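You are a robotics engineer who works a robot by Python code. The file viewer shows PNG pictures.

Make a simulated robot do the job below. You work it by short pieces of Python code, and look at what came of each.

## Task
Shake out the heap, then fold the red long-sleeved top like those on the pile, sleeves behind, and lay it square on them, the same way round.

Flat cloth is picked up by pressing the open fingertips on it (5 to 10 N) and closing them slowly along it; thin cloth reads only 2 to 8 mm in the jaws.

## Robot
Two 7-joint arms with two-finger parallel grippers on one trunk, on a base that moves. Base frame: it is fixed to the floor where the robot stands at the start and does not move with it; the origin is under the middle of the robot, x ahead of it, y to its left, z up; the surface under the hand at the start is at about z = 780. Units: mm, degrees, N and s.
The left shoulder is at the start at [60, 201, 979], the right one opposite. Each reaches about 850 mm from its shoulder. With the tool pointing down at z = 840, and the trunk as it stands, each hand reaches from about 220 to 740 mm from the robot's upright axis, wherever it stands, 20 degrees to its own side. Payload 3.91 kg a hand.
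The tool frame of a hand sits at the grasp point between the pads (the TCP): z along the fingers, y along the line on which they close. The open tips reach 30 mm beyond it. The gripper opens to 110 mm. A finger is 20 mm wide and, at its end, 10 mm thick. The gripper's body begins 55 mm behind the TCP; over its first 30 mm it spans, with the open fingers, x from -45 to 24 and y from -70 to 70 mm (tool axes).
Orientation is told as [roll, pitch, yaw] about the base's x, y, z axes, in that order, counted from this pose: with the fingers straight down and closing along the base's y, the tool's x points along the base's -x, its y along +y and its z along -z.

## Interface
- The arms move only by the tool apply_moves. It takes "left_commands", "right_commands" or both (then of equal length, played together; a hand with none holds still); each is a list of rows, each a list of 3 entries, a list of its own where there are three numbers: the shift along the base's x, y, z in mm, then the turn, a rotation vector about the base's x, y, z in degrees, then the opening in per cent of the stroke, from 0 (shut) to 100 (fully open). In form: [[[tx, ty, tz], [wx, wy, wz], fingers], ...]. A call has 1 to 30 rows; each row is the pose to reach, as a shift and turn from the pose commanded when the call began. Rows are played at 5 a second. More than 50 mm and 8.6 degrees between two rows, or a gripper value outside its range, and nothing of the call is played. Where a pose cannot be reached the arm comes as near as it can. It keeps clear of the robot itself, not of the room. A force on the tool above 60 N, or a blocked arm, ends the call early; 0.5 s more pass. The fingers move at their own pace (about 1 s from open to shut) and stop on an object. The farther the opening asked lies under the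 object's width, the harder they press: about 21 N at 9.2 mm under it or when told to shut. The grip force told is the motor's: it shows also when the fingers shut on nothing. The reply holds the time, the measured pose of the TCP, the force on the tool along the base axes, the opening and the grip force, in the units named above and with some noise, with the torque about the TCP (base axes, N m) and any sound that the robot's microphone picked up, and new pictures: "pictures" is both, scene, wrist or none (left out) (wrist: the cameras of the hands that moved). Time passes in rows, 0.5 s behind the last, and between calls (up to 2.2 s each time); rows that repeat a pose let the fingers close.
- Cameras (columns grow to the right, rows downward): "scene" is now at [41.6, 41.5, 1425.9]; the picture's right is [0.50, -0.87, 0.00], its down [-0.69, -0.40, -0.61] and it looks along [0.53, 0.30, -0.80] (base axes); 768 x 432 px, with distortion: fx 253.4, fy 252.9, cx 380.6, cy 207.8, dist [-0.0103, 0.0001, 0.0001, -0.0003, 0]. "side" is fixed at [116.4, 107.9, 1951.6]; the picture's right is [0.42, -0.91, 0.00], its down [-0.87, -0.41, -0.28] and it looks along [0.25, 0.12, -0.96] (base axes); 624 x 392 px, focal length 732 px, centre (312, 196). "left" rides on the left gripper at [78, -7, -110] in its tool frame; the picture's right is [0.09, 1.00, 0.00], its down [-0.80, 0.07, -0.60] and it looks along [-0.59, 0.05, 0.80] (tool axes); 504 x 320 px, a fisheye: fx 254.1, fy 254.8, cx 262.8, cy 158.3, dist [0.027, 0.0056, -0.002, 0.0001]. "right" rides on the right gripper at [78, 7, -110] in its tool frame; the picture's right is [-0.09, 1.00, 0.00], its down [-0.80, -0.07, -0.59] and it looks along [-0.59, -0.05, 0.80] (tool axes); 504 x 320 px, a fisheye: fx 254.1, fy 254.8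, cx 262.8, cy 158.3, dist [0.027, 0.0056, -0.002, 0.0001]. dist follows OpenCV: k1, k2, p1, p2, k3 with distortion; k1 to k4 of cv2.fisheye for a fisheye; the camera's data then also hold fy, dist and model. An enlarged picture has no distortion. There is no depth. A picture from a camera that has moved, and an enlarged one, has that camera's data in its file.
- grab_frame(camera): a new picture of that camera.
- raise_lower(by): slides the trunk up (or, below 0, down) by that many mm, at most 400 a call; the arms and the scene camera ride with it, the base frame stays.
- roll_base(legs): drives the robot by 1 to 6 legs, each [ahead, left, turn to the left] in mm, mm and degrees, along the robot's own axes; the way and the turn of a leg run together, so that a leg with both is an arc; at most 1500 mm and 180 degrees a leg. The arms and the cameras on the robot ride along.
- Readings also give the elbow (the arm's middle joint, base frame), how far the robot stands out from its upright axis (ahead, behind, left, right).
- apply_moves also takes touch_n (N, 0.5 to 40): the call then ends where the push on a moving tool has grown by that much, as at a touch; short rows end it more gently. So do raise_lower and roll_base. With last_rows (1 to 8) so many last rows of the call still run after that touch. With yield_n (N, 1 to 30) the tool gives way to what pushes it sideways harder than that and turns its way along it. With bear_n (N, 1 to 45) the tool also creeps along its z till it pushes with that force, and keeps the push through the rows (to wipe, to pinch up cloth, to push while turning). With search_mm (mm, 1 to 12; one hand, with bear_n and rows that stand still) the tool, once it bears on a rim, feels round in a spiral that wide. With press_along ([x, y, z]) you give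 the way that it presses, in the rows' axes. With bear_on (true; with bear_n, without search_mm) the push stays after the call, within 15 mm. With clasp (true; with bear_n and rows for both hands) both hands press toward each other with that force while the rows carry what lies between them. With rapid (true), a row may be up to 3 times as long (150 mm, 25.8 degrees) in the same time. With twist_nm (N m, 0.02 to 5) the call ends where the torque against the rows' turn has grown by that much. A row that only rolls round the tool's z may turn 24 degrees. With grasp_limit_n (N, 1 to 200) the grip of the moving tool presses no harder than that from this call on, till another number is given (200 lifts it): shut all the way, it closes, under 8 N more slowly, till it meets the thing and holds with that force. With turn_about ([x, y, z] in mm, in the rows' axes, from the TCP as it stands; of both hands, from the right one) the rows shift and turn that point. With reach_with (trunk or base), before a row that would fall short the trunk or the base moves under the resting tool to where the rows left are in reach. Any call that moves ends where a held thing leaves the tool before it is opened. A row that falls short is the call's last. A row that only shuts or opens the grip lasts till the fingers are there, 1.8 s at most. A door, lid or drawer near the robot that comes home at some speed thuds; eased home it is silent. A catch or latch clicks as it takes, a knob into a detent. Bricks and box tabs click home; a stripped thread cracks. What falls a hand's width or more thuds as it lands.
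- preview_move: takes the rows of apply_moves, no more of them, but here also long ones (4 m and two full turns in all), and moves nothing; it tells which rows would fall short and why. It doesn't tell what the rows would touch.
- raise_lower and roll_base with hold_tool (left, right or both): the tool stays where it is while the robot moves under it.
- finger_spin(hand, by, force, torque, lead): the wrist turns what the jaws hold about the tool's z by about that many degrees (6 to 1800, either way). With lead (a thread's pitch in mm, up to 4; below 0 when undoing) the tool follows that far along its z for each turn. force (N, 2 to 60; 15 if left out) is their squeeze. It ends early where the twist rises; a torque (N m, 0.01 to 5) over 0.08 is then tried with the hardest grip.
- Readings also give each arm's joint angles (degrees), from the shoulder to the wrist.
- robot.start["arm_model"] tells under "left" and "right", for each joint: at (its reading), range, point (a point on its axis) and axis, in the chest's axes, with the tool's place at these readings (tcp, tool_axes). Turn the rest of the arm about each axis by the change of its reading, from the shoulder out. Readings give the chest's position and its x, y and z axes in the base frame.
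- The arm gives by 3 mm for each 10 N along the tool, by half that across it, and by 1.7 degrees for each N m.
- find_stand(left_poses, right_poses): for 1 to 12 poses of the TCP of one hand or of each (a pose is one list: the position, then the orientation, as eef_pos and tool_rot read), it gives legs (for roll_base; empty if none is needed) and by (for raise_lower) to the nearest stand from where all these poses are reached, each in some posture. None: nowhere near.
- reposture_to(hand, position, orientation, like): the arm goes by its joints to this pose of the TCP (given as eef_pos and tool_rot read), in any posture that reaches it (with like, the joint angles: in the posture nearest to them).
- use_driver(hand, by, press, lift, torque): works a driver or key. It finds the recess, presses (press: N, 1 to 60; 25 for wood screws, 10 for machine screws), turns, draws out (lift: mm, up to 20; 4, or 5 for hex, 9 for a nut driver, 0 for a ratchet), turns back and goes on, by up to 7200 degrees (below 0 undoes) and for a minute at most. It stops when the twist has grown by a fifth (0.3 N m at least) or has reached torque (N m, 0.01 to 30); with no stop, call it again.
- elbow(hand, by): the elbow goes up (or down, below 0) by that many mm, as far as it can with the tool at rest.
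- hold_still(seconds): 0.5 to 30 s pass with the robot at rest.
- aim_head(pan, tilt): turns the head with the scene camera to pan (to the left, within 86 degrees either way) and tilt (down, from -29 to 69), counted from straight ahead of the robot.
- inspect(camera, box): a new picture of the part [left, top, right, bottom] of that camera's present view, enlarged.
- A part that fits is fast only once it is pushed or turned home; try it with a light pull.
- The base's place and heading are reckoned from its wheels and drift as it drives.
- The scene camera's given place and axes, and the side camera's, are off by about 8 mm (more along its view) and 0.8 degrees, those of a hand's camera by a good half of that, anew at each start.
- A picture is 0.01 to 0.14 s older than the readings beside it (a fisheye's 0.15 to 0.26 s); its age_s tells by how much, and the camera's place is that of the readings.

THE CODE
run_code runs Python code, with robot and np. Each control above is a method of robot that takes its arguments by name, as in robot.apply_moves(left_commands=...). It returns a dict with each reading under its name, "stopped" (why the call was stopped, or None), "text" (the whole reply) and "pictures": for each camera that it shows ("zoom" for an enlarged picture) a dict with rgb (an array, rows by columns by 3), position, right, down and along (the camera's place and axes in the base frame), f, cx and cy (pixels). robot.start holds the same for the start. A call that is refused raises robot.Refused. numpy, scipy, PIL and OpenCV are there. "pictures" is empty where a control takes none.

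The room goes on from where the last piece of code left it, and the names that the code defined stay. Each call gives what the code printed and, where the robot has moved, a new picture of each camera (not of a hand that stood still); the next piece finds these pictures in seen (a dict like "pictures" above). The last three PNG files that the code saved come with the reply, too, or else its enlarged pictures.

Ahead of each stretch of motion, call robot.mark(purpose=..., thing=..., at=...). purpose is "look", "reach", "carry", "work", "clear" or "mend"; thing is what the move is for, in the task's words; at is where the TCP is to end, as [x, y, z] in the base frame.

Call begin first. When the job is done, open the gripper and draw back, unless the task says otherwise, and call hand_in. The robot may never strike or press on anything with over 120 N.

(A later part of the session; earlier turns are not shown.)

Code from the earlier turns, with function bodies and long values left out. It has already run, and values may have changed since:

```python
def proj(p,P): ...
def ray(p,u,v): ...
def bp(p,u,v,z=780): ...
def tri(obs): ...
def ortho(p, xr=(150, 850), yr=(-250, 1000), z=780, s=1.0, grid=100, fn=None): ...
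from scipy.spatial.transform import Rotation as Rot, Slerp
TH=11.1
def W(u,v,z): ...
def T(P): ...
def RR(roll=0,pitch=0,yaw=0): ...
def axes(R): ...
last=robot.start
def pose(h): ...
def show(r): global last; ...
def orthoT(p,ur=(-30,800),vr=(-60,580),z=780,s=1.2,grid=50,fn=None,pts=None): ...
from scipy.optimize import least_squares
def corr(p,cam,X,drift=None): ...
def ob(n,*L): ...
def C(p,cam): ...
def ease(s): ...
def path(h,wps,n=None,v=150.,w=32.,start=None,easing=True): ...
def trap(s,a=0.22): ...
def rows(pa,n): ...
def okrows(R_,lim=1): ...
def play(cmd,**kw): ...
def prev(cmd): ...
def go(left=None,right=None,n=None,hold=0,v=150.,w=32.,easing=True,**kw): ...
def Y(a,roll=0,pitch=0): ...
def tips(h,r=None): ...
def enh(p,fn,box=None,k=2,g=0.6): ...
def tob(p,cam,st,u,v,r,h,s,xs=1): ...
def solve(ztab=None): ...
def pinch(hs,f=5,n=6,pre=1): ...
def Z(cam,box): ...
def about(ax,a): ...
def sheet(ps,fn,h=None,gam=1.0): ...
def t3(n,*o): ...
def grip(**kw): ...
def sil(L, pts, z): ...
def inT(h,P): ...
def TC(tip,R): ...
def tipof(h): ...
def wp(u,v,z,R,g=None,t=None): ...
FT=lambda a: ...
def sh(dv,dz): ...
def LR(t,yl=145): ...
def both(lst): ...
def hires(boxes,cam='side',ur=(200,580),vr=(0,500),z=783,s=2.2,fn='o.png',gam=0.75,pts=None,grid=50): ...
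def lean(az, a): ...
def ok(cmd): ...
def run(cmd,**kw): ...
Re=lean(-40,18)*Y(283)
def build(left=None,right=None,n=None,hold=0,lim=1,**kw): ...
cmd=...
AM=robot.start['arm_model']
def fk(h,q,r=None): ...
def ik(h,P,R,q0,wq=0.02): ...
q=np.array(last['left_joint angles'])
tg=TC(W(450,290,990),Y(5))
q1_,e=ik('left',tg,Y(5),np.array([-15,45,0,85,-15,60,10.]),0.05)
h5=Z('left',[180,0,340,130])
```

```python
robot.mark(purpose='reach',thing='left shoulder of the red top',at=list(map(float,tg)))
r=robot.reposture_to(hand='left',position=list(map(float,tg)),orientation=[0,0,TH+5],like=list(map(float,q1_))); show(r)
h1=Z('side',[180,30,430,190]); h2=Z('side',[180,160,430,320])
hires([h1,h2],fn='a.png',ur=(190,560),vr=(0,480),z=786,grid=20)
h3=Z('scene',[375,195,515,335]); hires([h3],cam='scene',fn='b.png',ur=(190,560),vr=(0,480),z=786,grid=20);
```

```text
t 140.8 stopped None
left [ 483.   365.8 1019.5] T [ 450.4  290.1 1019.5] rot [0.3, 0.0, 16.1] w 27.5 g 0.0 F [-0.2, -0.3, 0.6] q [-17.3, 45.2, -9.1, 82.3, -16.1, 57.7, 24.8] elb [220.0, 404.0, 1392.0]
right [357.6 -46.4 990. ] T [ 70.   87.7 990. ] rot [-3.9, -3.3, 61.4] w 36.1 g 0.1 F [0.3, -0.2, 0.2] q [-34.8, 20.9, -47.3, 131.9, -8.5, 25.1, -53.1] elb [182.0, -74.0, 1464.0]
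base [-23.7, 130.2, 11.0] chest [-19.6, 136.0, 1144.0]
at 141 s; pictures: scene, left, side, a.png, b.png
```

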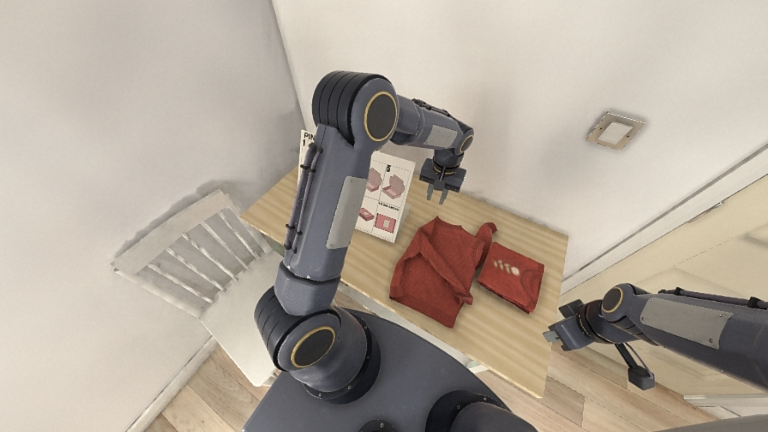

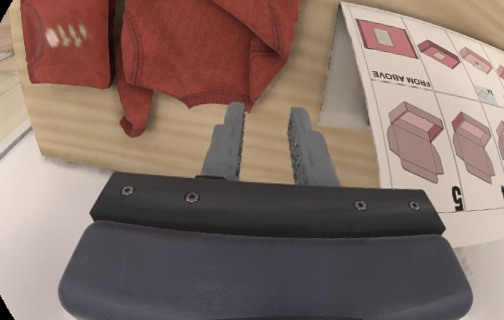

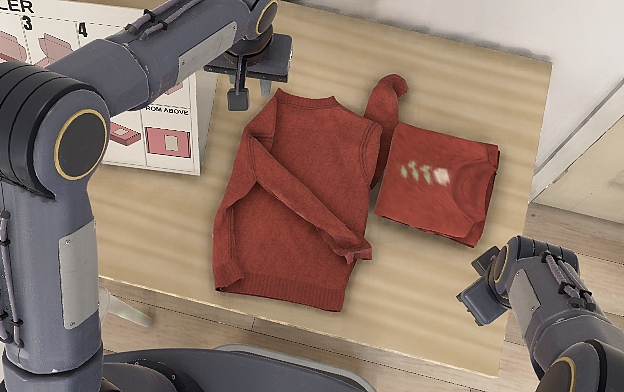

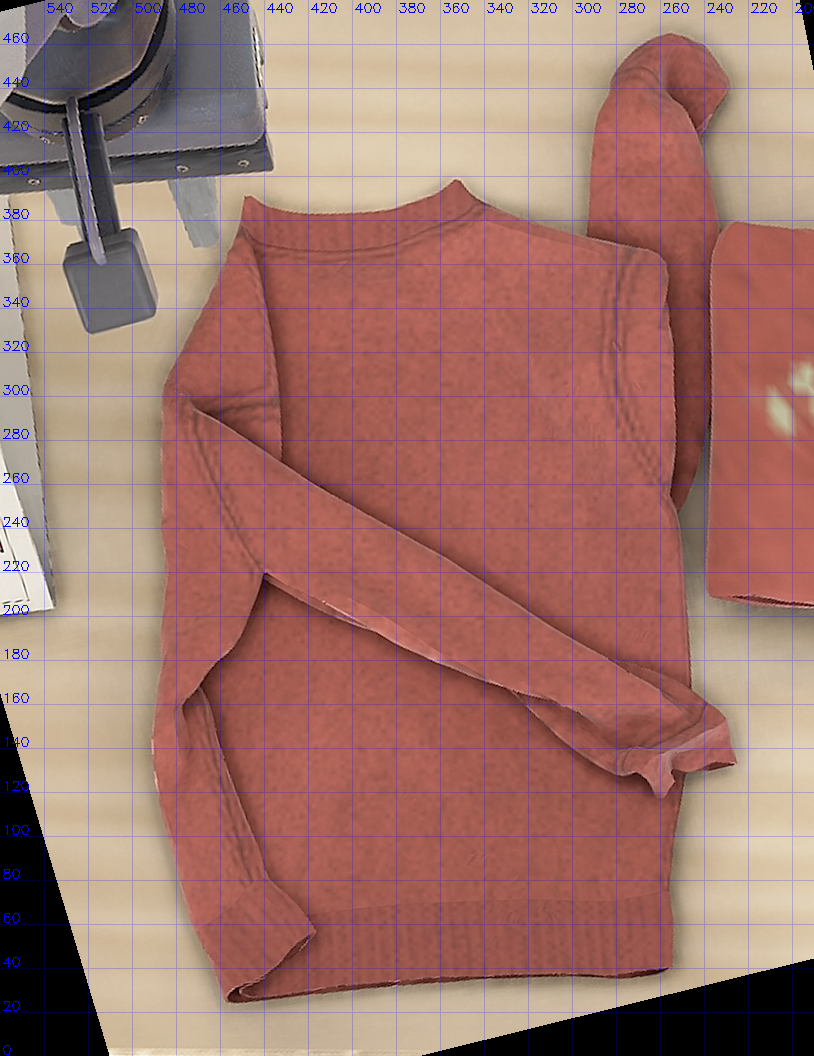

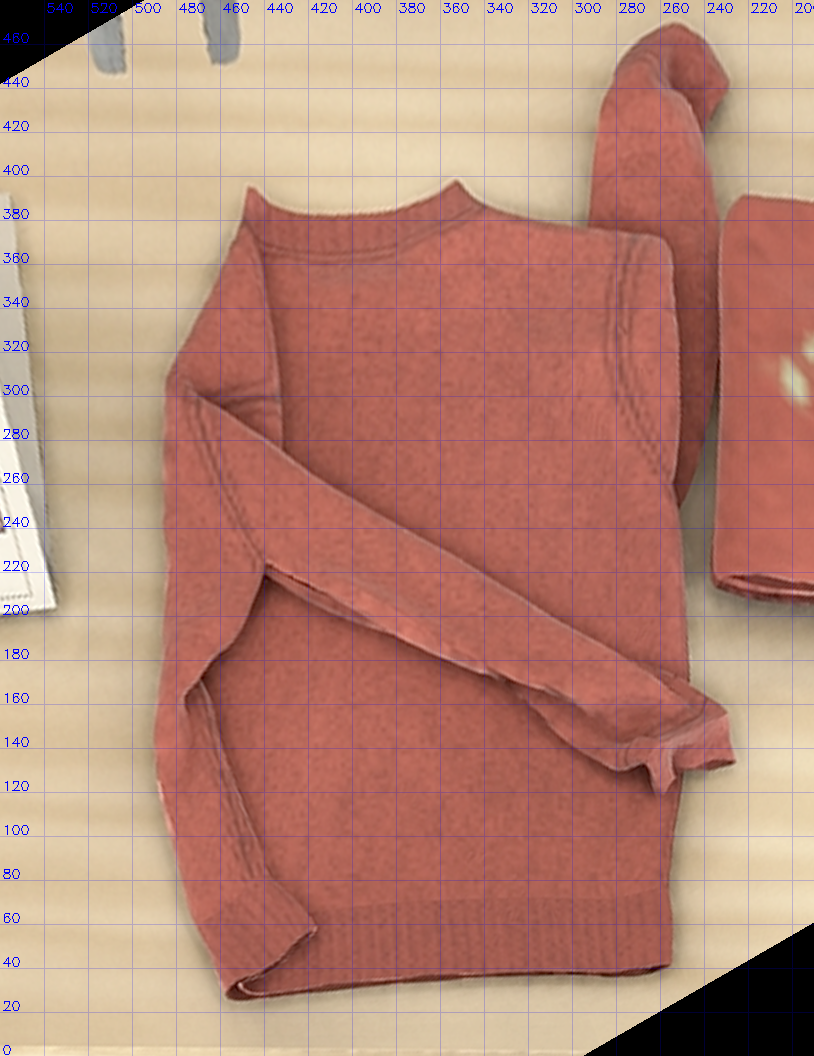

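```python
cmd=build(right=[wp(250,140,990,Y(-42),30)],left=[wp(452,304,992,Y(7),27)],lim=1.5,n=10)
robot.mark(purpose='reach',thing='left shoulder and left cuff of the red top',at=list(map(float,W(250,140,880))))
r=run(cmd,rapid=True)
r=robot.raise_lower(by=-145); show(r)
k5=Z('left',[190,0,370,150]); k6=Z('right',[180,10,340,150])
hires([k5],cam='left',ur=(380,510),vr=(230,400),z=790,s=4,fn='a.png',grid=10); hires([k6],cam='right',ur=(200,330),vr=(90,210),z=790,s=5,fn='b.png',grid=10); sheet([k5,k6],'c.png',gam=0.7)
```

```text
t 144.0 stopped None
left [ 496.1  370.1 1022.2] T [ 452.1  303.8 1022.2] rot [-0.2, -0.1, 17.8] w 27.5 g 0.0 F [-0.3, -0.1, 0.2] q [-16.7, 46.6, -9.1, 78.7, -15.2, 59.4, 25.0] elb [226.0, 404.0, 1386.0]
right [ 373.5  140.1 1019.8] T [ 250.   139.2 1019.8] rot [-0.2, 0.4, -30.8] w 30.1 g 0.1 F [0.2, -0.3, 0.2] q [-68.8, 49.9, -60.9, 112.6, 31.1, 49.2, 36.1] elb [138.0, 117.0, 1431.0]
base [-23.7, 130.2, 11.0] chest [-19.5, 136.8, 1143.5]
["left joints allow a turn about the tool's z of: [220.0, -180.0]", "right joints allow a turn about the tool's z of: [160.0, -290.0]"]
t 146.3 stopped None
left [496.5 369.3 878.5] T [451.2 304.1 878.5] rot [-0.2, 0.0, 18.3] w 27.5 g 0.0 F [-0.2, -0.1, 0.4] q [-16.4, 46.6, -8.5, 78.4, -15.5, 59.8, 25.8] elb [226.0, 405.0, 1241.0]
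right [373.9 139.9 875.6] T [249.7 139.6 875.6] rot [-0.2, 0.3, -30.8] w 30.1 g 0.0 F [-0.2, -0.1, 0.5] q [-68.8, 50.0, -61.1, 112.5, 31.2, 49.4, 35.9] elb [138.0, 118.0, 1286.0]
base [-23.7, 130.2, 11.0] chest [-19.9, 136.6, 998.7]
at 146 s; pictures: scene, right, left, side, a.png, b.png, c.png
```

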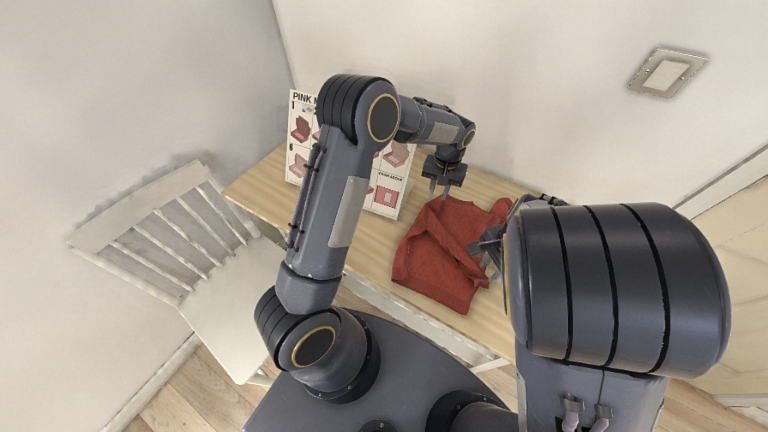

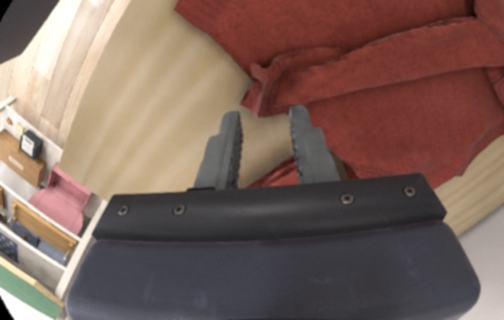

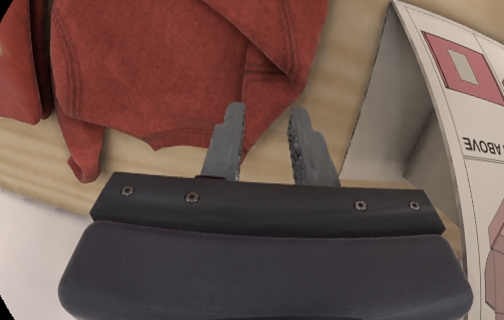

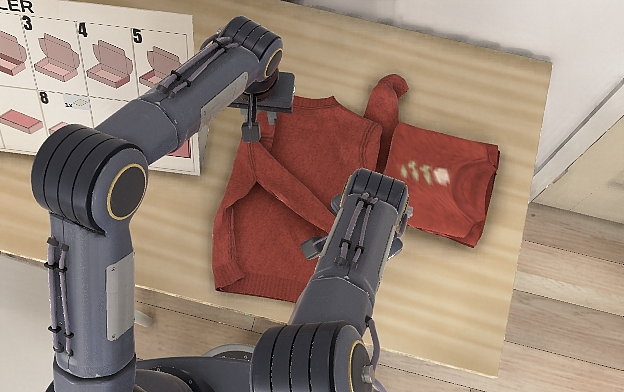

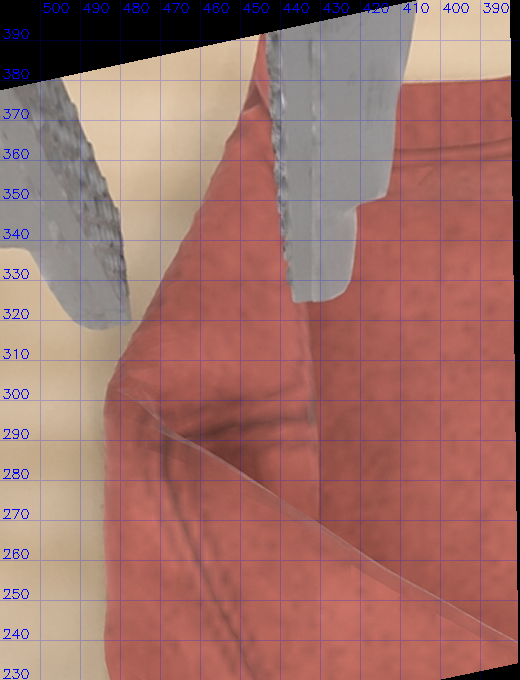

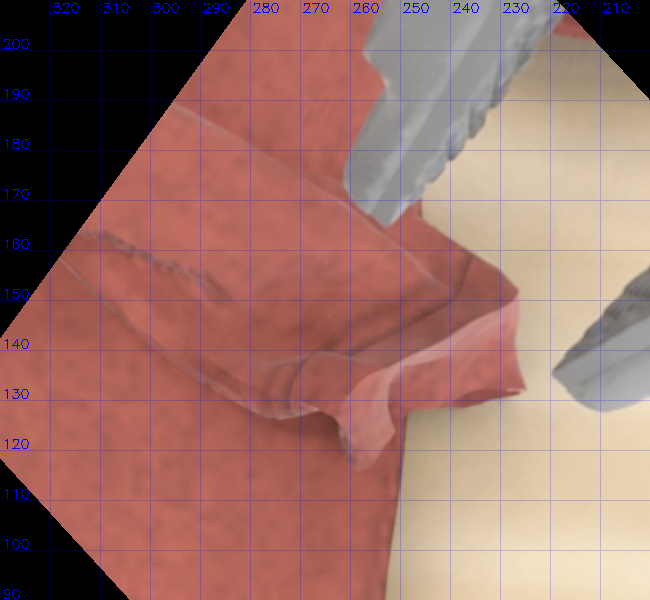

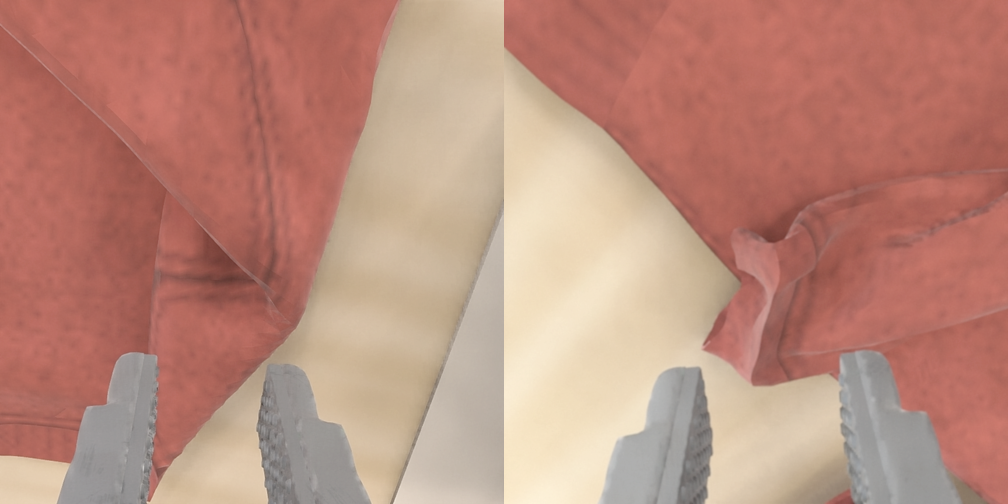

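```python
robot.mark(purpose='work',thing='pinch the left shoulder and left cuff',at=list(map(float,W(452,309,815))))
r=run(build(left=[wp(452,309,790,Y(7),26)],right=[wp(243,143,788,Y(-55),28)],n=6))
r=pinch(['left','right'],f=5,n=4)
print(T(tipof('left')),T(tipof('right')))
k5=Z('left',[190,20,350,180]); k6=Z('right',[180,20,340,180]); sheet([k5,k6],'c.png',gam=0.7)
```

```text
t 148.2 stopped None
left [500.5 370.9 819.1] T [452.  308.3 819.1] rot [0.0, -0.1, 17.7] w 24.4 g 0.0 F [-0.2, -0.3, 0.8] q [-14.3, 52.6, -9.0, 79.2, -16.2, 52.5, 25.5] elb [252.0, 403.0, 1214.0]
right [378.3 133.8 817.2] T [242.9 142.7 817.2] rot [0.2, 0.0, -44.1] w 27.1 g 0.0 F [0.0, -0.6, 1.0] q [-62.3, 56.7, -55.9, 114.6, 40.4, 40.7, 40.9] elb [172.0, 143.0, 1259.0]
base [-23.7, 130.2, 11.0] chest [-19.7, 136.7, 998.6]
["left joints allow a turn about the tool's z of: [220.0, -180.0]", "right joints allow a turn about the tool's z of: [150.0, -300.0]"]
t 155.4 stopped None
left [501.3 371.  814.4] T [451.9 309.1 814.4] rot [0.1, -0.1, 17.9] w 2.2 g 20.2 F [-0.4, 0.2, 4.9] q [-14.2, 53.4, -9.1, 78.8, -16.2, 52.3, 25.6] elb [255.0, 402.0, 1211.0]
right [379.1 133.7 813.9] T [242.6 143.5 813.9] rot [0.3, 0.2, -44.1] w 3.7 g 17.9 F [0.9, 0.7, 4.6] q [-61.5, 56.9, -55.2, 114.5, 40.8, 40.2, 40.5] elb [176.0, 143.0, 1258.0]
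base [-23.7, 130.2, 11.0] chest [-20.1, 136.7, 998.7]
["left joints allow a turn about the tool's z of: [220.0, -180.0]", "right joints allow a turn about the tool's z of: [150.0, -300.0]"]
[452.  309.1 784.4] [242.8 143.6 783.9]
at 155 s; pictures: scene, right, left, side, c.png
```

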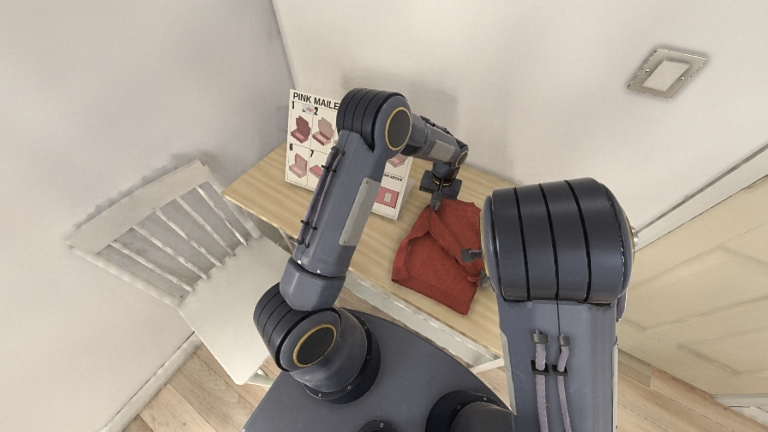

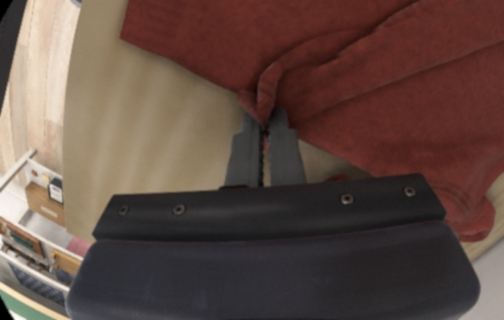

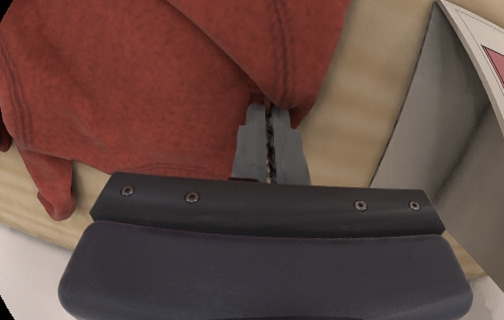

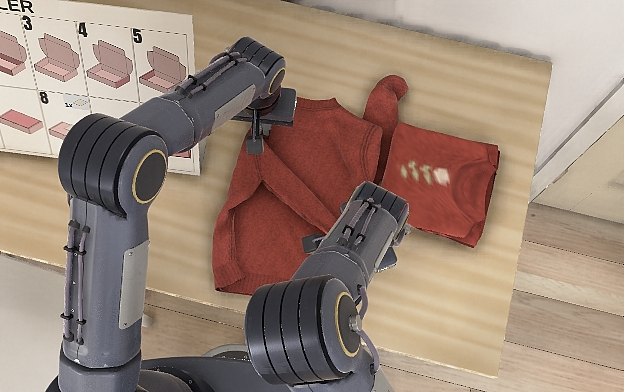

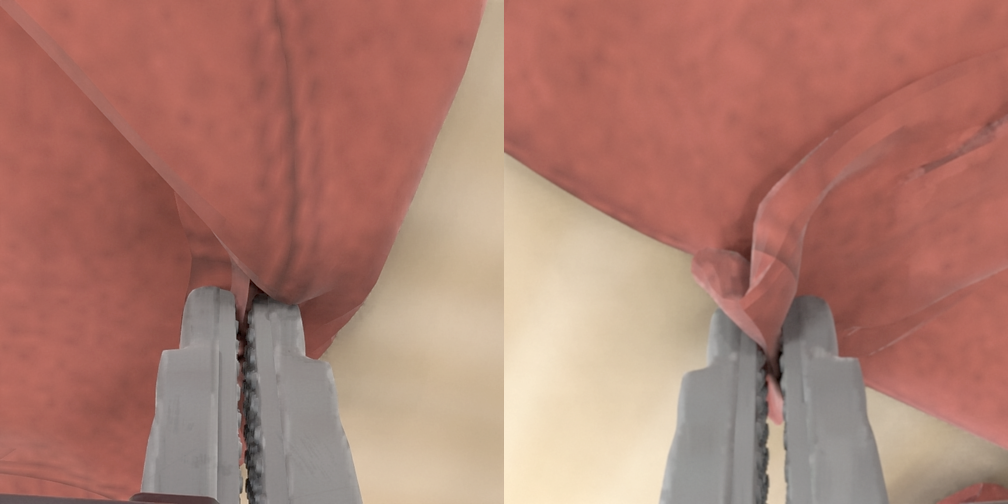

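```python
La=lean(90,10)*Y(40); Lb=lean(90,14)*Y(72)
robot.mark(purpose='mend',thing='put the left shoulder of the red top on its fold line',at=list(map(float,W(455,345,845))))
r=run(build(left=[wp(455,313,805,lean(90,3)*Y(12),0,0.5),wp(476,335,832,La,0,0.8),wp(460,346,825,Lb,0,0.8)],
            right=[wp(246,146,810,Y(-53),0,0.5),wp(268,158,860,lean(45,10)*Y(-45),0,0.8),wp(258,152,858,lean(45,15)*Y(-38),0,0.8)],n=12))
h1=Z('side',[180,60,400,310]); h3=Z('scene',[385,180,505,320]); k5=Z('left',[100,0,420,200]); k6=Z('right',[220,0,504,200])
hires([h1],fn='a.png',ur=(190,560),vr=(0,440),z=790,grid=20); sheet([h3],'b.png',gam=0.7); sheet([k5,k6],'c.png',gam=0.7)
```

```text
t 158.5 stopped None
left [537.2 378.6 852.2] T [452.5 345.8 852.2] rot [4.4, -13.2, 82.4] w 2.2 g 20.7 F [0.0, -0.3, 0.9] q [-28.6, 61.5, -29.6, 64.7, -8.2, 64.8, 87.5] elb [269.0, 319.0, 1199.0]
right [379.6 144.5 884.9] T [253.1 146.1 884.9] rot [14.4, -1.8, -27.2] w 3.7 g 17.9 F [-0.1, 0.4, 0.2] q [-66.1, 38.4, -56.0, 120.5, 35.5, 33.2, 25.5] elb [142.0, 54.0, 1314.0]
base [-23.7, 130.2, 11.0] chest [-19.7, 136.3, 998.6]
["left joints allow a turn about the tool's z of: [280.0, -110.0]", "right joints allow a turn about the tool's z of: [170.0, -280.0]"]
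at 159 s; pictures: scene, right, left, side, a.png, b.png, c.png
```

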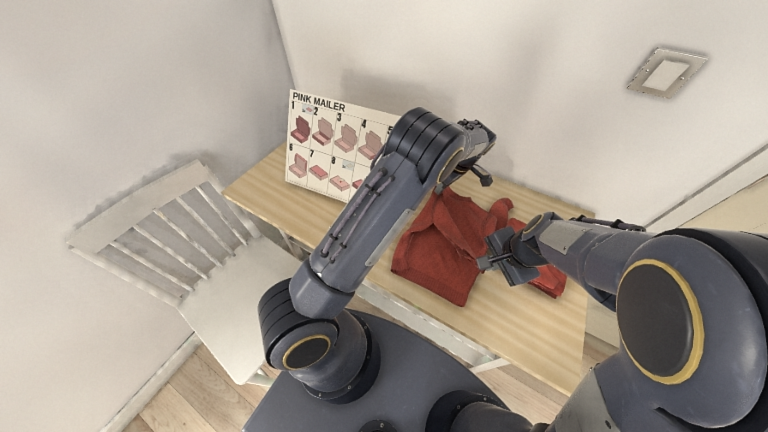

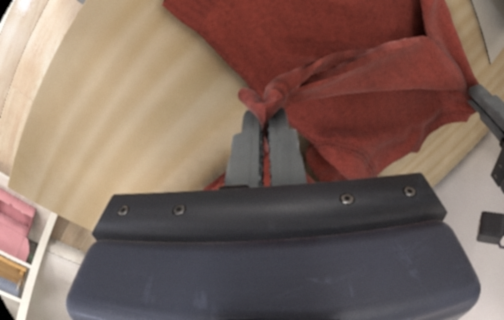

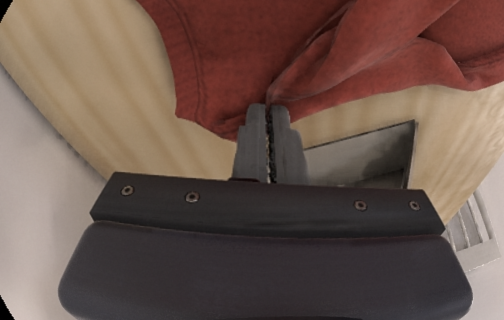

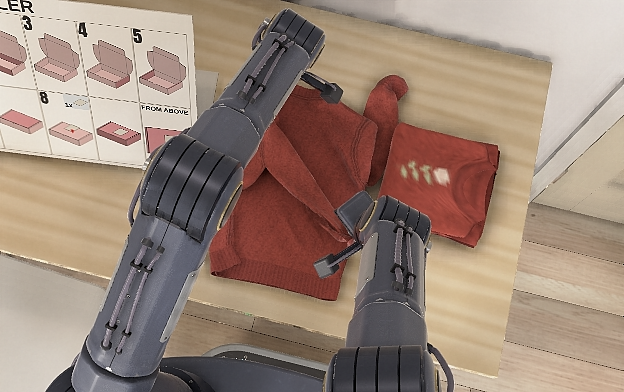

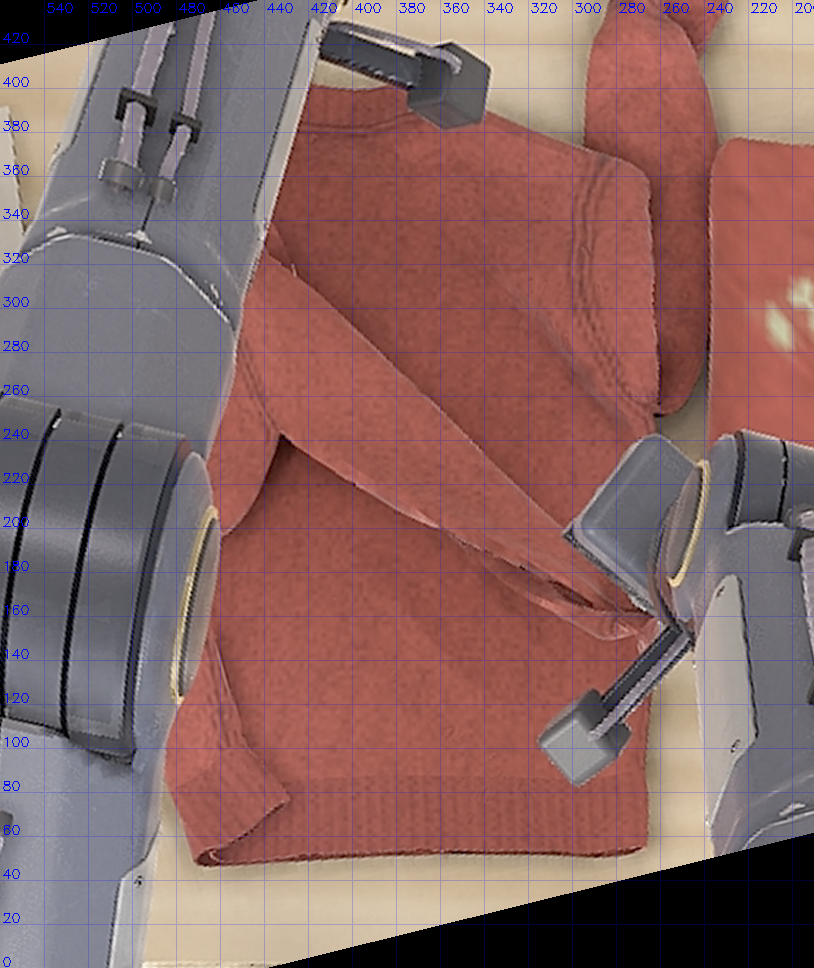

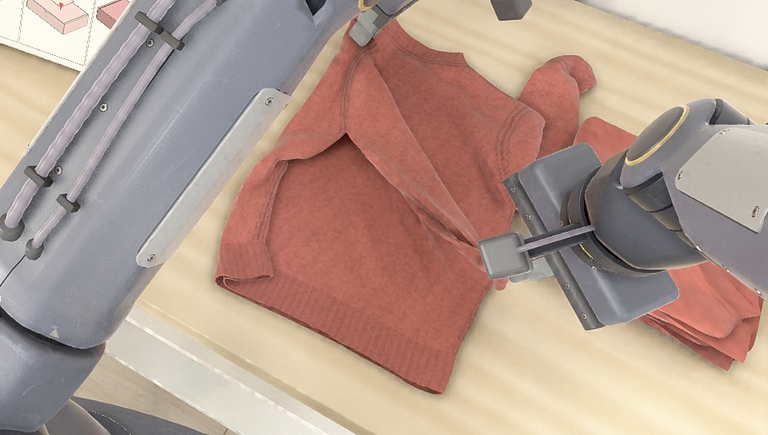

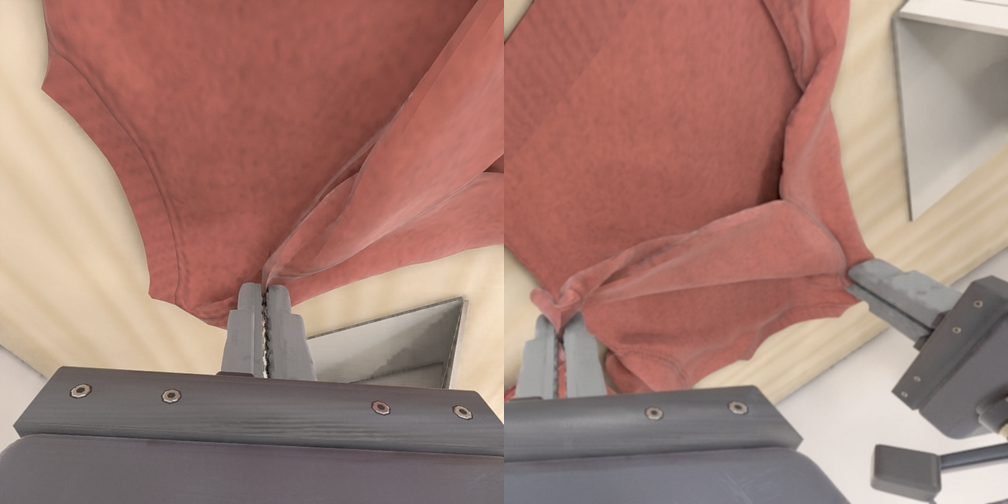

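```python
k5=Z('left',[130,30,370,200]); k6=Z('right',[380,0,504,150]); h3=Z('scene',[415,178,475,238])
hires([k5],cam='left',ur=(330,540),vr=(230,440),z=786,s=4,fn='a.png',grid=10); enh(k6,'b.png',k=1.6); enh(h3,'c.png',k=1.6)
```

```text
at 159 s; pictures: a.png, b.png, c.png
```

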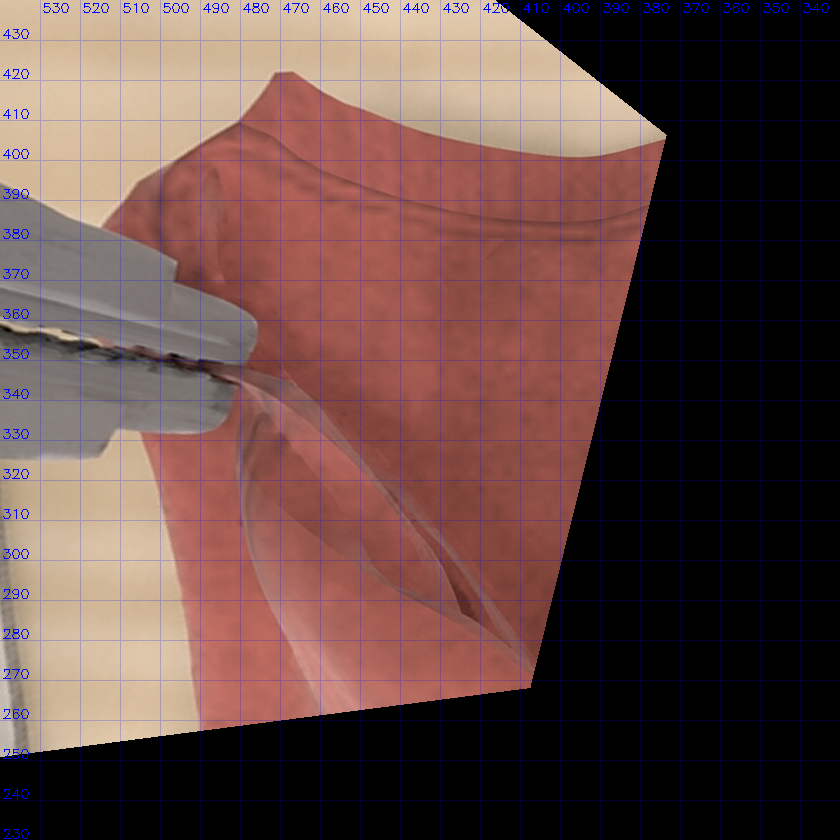

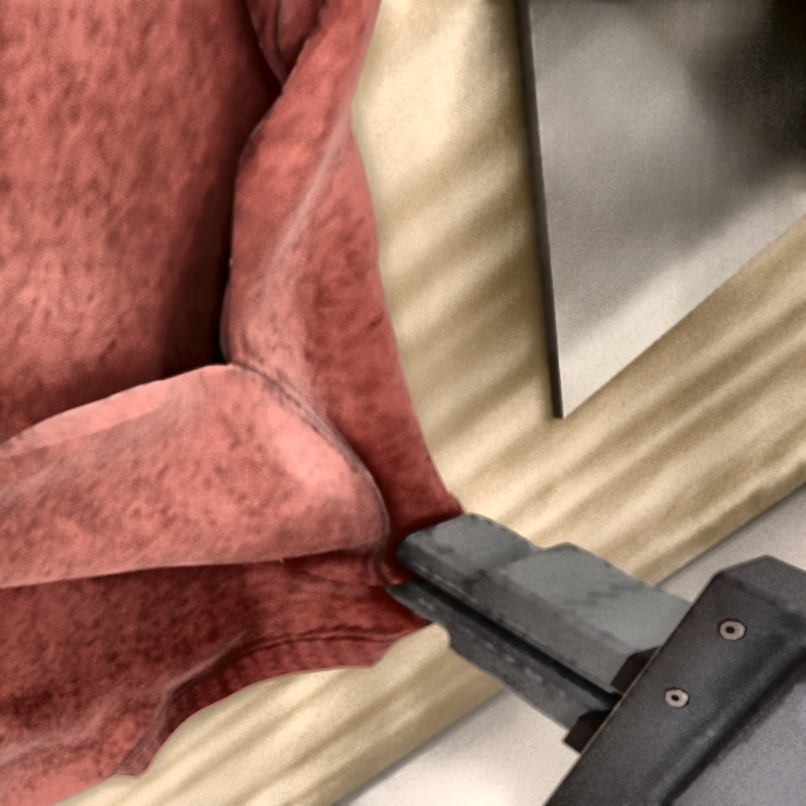

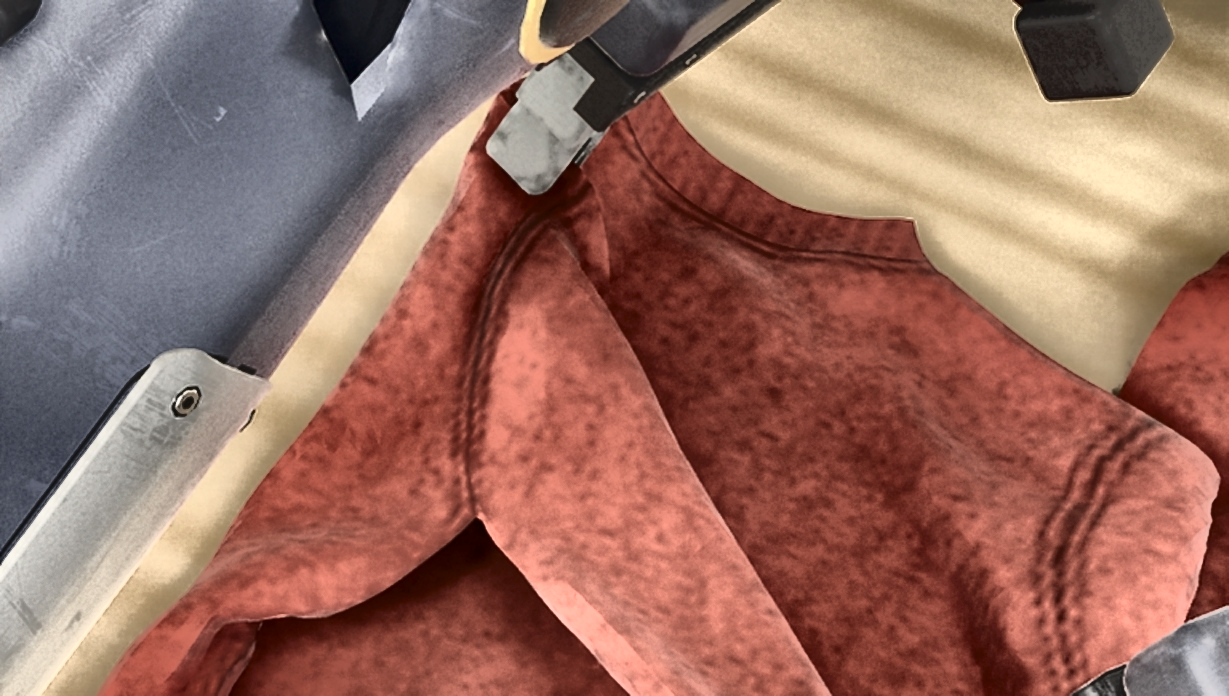

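```python
cmd=build(left=[wp(455,347,808,lean(90,10)*Y(72),0,1),wp(453,347,797,lean(90,8)*Y(72),0,1),wp(453,347,797,lean(90,8)*Y(72),0,1)],
          right=[wp(310,125,875,lean(50,18)*Y(5),0,1),wp(385,95,855,lean(55,20)*Y(50),0,1),wp(436,80,802,lean(55,22)*Y(88),0,1)],n=18)
robot.mark(purpose='work',thing='fold the left sleeve down the back',at=list(map(float,W(426,73,830))))
r=run(cmd)
h1=Z('side',[180,60,400,310]); h3=Z('scene',[380,180,500,320]); k5=Z('left',[180,0,504,200]); k6=Z('right',[0,20,330,260])
hires([h1],fn='a.png',ur=(190,560),vr=(0,440),z=790,grid=20); sheet([h3],'b.png',gam=0.7); sheet([k5,k6],'c.png',gam=0.7)
```

```text
t 163.5 stopped None
left [538.7 375.7 826.3] T [449.4 346.7 826.3] rot [2.4, -7.7, 83.1] w 2.2 g 20.2 F [-0.1, -0.2, 0.8] q [-25.1, 61.8, -26.6, 66.2, -5.1, 60.1, 85.4] elb [274.9, 335.0, 1193.0]
right [274.8 301.3 829.9] T [427.2  73.4 829.9] rot [-12.3, -18.3, 101.3] w 3.5 g 16.8 F [0.0, 0.3, 0.4] q [-60.0, 46.4, -15.2, 119.8, 3.0, 8.1, -43.1] elb [173.0, 90.0, 1291.0]
base [-23.7, 130.2, 11.0] chest [-19.8, 136.6, 999.1]
["left joints allow a turn about the tool's z of: [280.0, -100.0]", "right joints allow a turn about the tool's z of: [280.0, -200.0]"]
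at 164 s; pictures: scene, right, left, side, a.png, b.png, c.png
```

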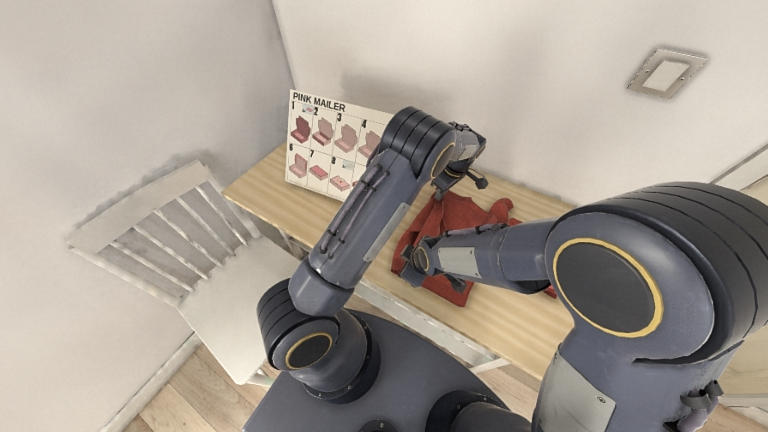

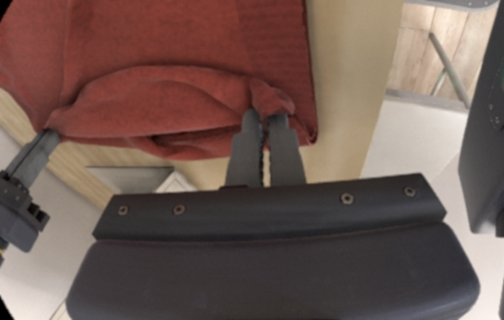

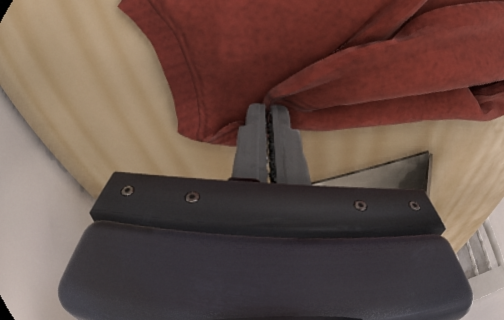

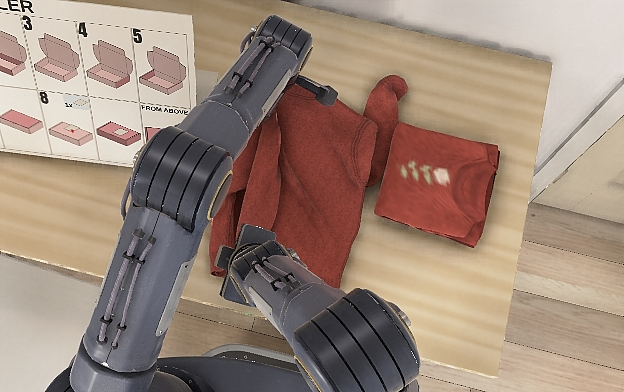

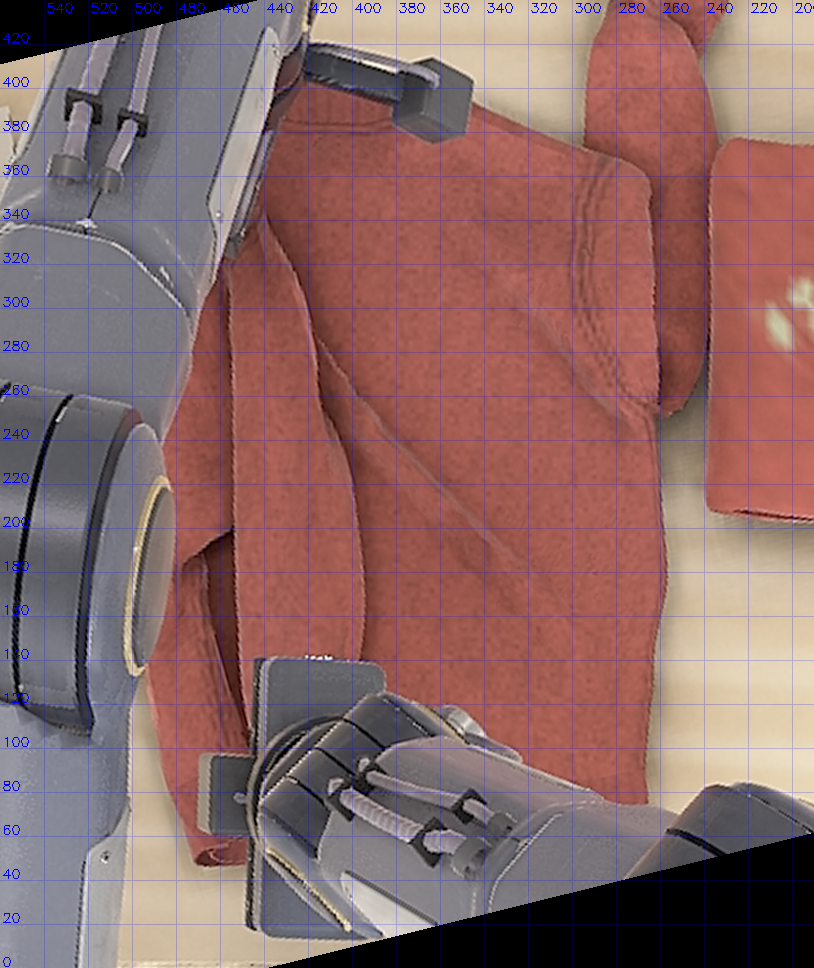

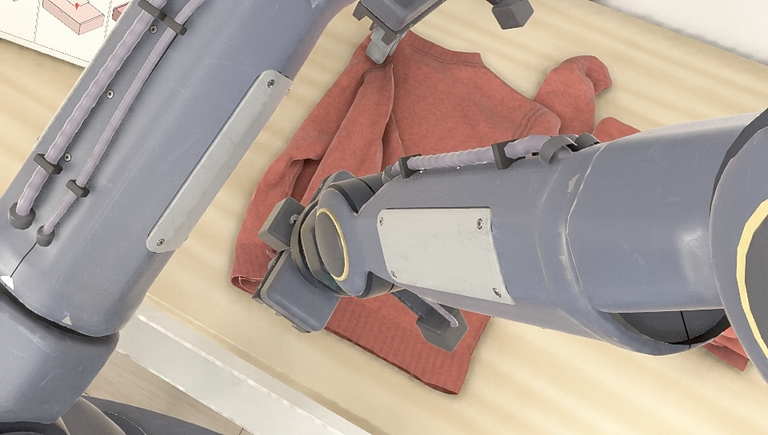

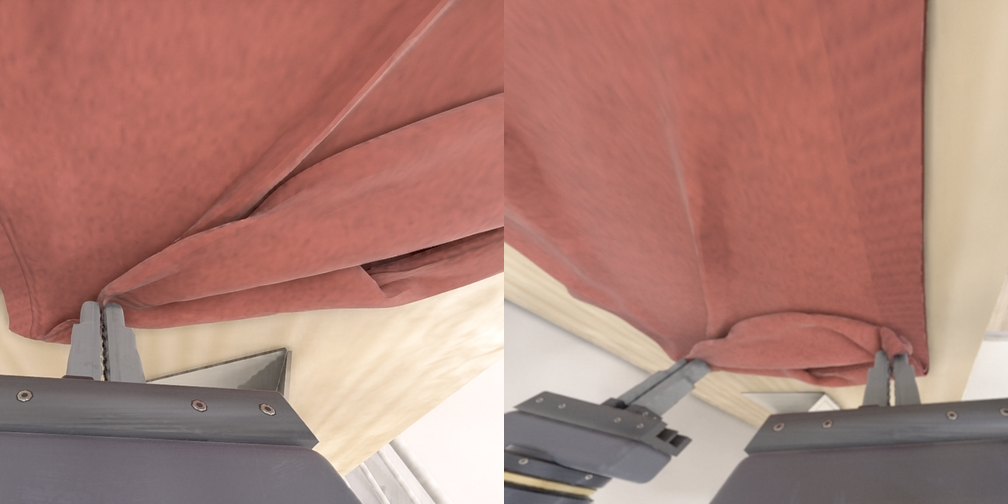

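```python
rl=pose('left')[1]; rr=pose('right')[1]
Rq=lean(0,10)*Y(20)
cmd=build(left=[wp(453,347,796,rl,20,0.7),wp(451,347,850,rl,24,0.7),wp(475,290,960,lean(90,3)*Y(30),28,2.2)],
          right=[wp(436,80,800,rr,22,0.7),wp(425,72,855,rr,26,0.7),wp(300,230,900,lean(30,12)*Y(55),32,1.1),wp(250,435,880,Rq,34,1.1)],n=21)
robot.mark(purpose='reach',thing='right cuff of the red top',at=list(map(float,TC(W(250,435,880),Rq))))
r=run(cmd)
h1=Z('side',[180,30,430,190]); h2=Z('side',[180,160,430,320]); h3=Z('scene',[380,175,520,320]); k6=Z('right',[190,0,340,150]); k5=Z('left',[130,0,380,170])
hires([h1,h2],fn='a.png',ur=(190,560),vr=(0,480),z=788,grid=20); sheet([h3],'b.png',gam=0.7); sheet([k5,k6],'c.png',gam=0.7)
```

```text
t 168.9 stopped None
left [479.  388.2 990.2] T [473.1 290.5 990.2] rot [2.6, -1.4, 41.3] w 28.6 g 0.0 F [0.1, 0.0, 0.5] q [-25.6, 37.5, -18.0, 73.8, -12.2, 74.8, 44.6] elb [178.0, 389.0, 1282.0]
right [658.7 195.  909. ] T [248.9 429.7 909. ] rot [-3.4, -9.6, 31.7] w 35.2 g 0.0 F [0.2, -0.1, 0.1] q [-28.0, 67.4, -38.5, 43.2, 14.6, 68.8, -13.7] elb [328.0, 94.0, 1172.0]
base [-23.7, 130.2, 11.0] chest [-19.2, 136.7, 999.2]
["left joints allow a turn about the tool's z of: [240.0, -160.0]", "right joints allow a turn about the tool's z of: [200.0, -170.0]"]
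at 169 s; pictures: scene, right, left, side, a.png, b.png, c.png
```

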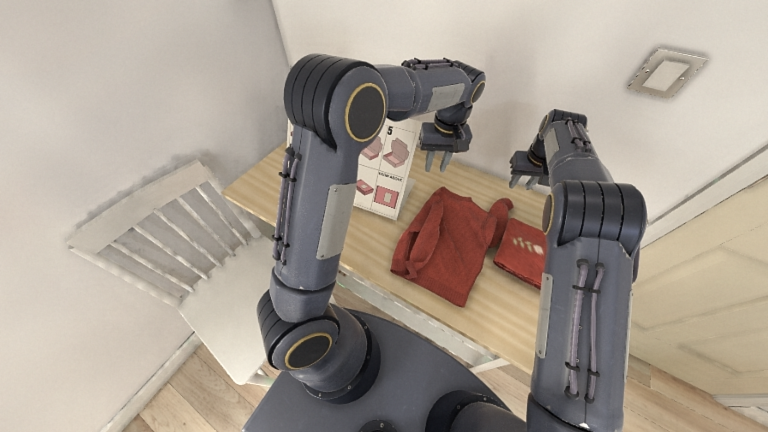

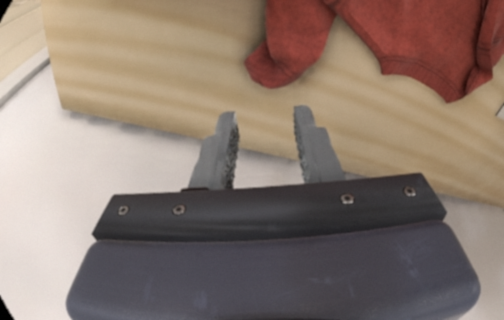

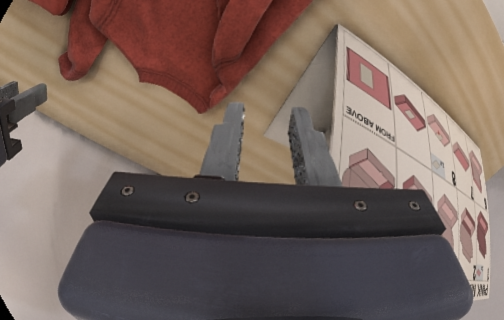

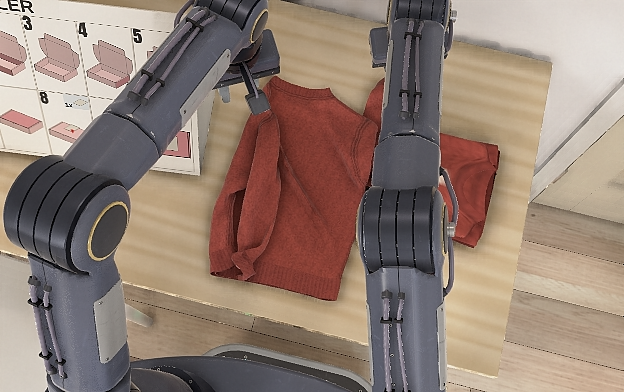

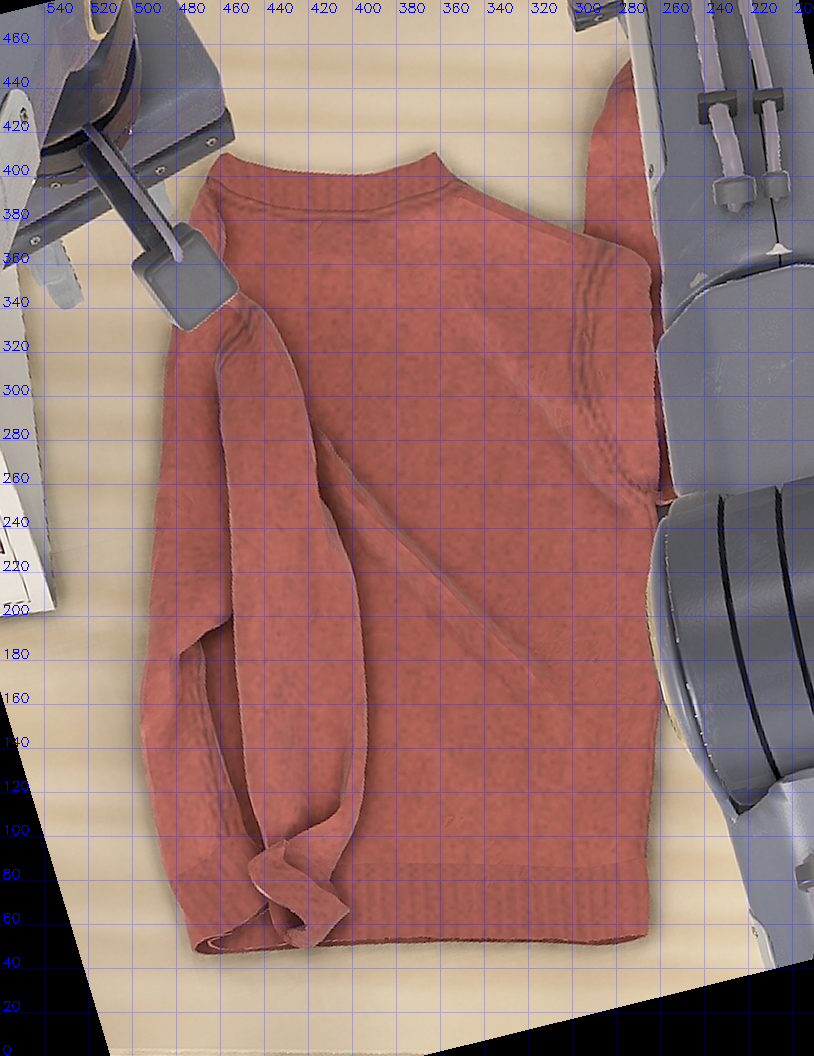

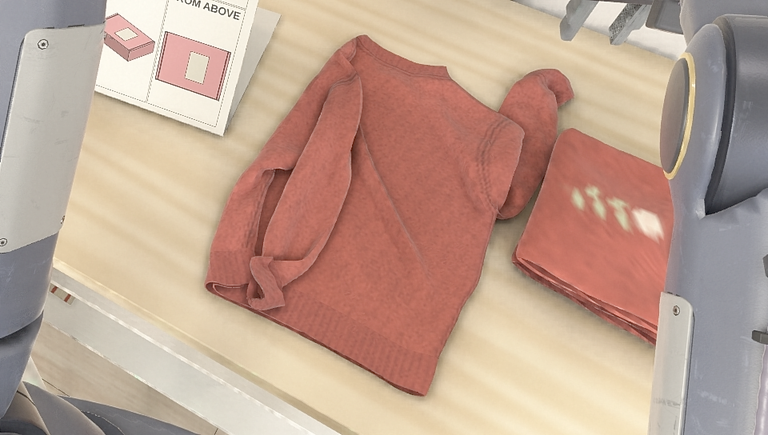

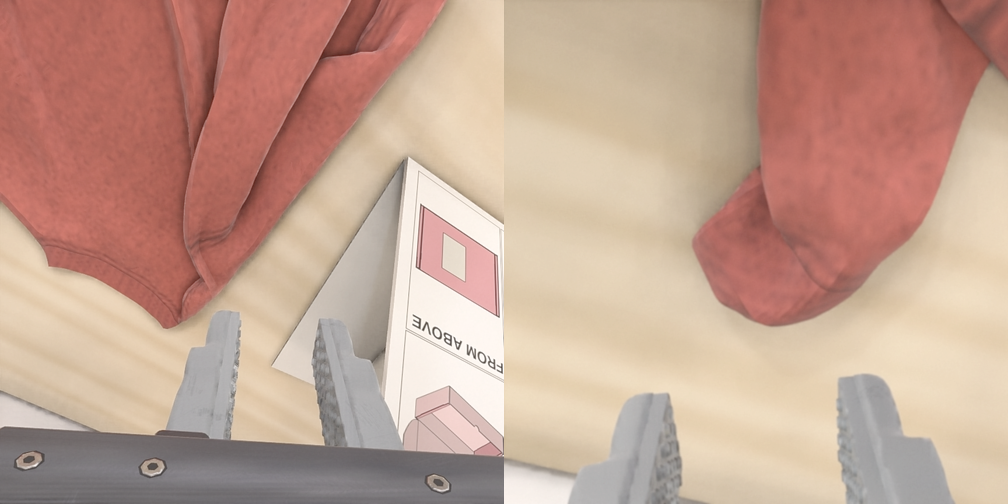

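```python
k6=Z('right',[230,10,340,110])
hires([k6],cam='right',ur=(205,315),vr=(370,485),z=788,s=6,fn='a.png',grid=10); k7=Z('scene',[478,190,528,240]); enh(k7,'b.png',k=1.4); k8=Z('left',[45,0,135,90]); enh(k8,'c.png',k=1.4)
```

```text
at 169 s; pictures: a.png, b.png, c.png
```

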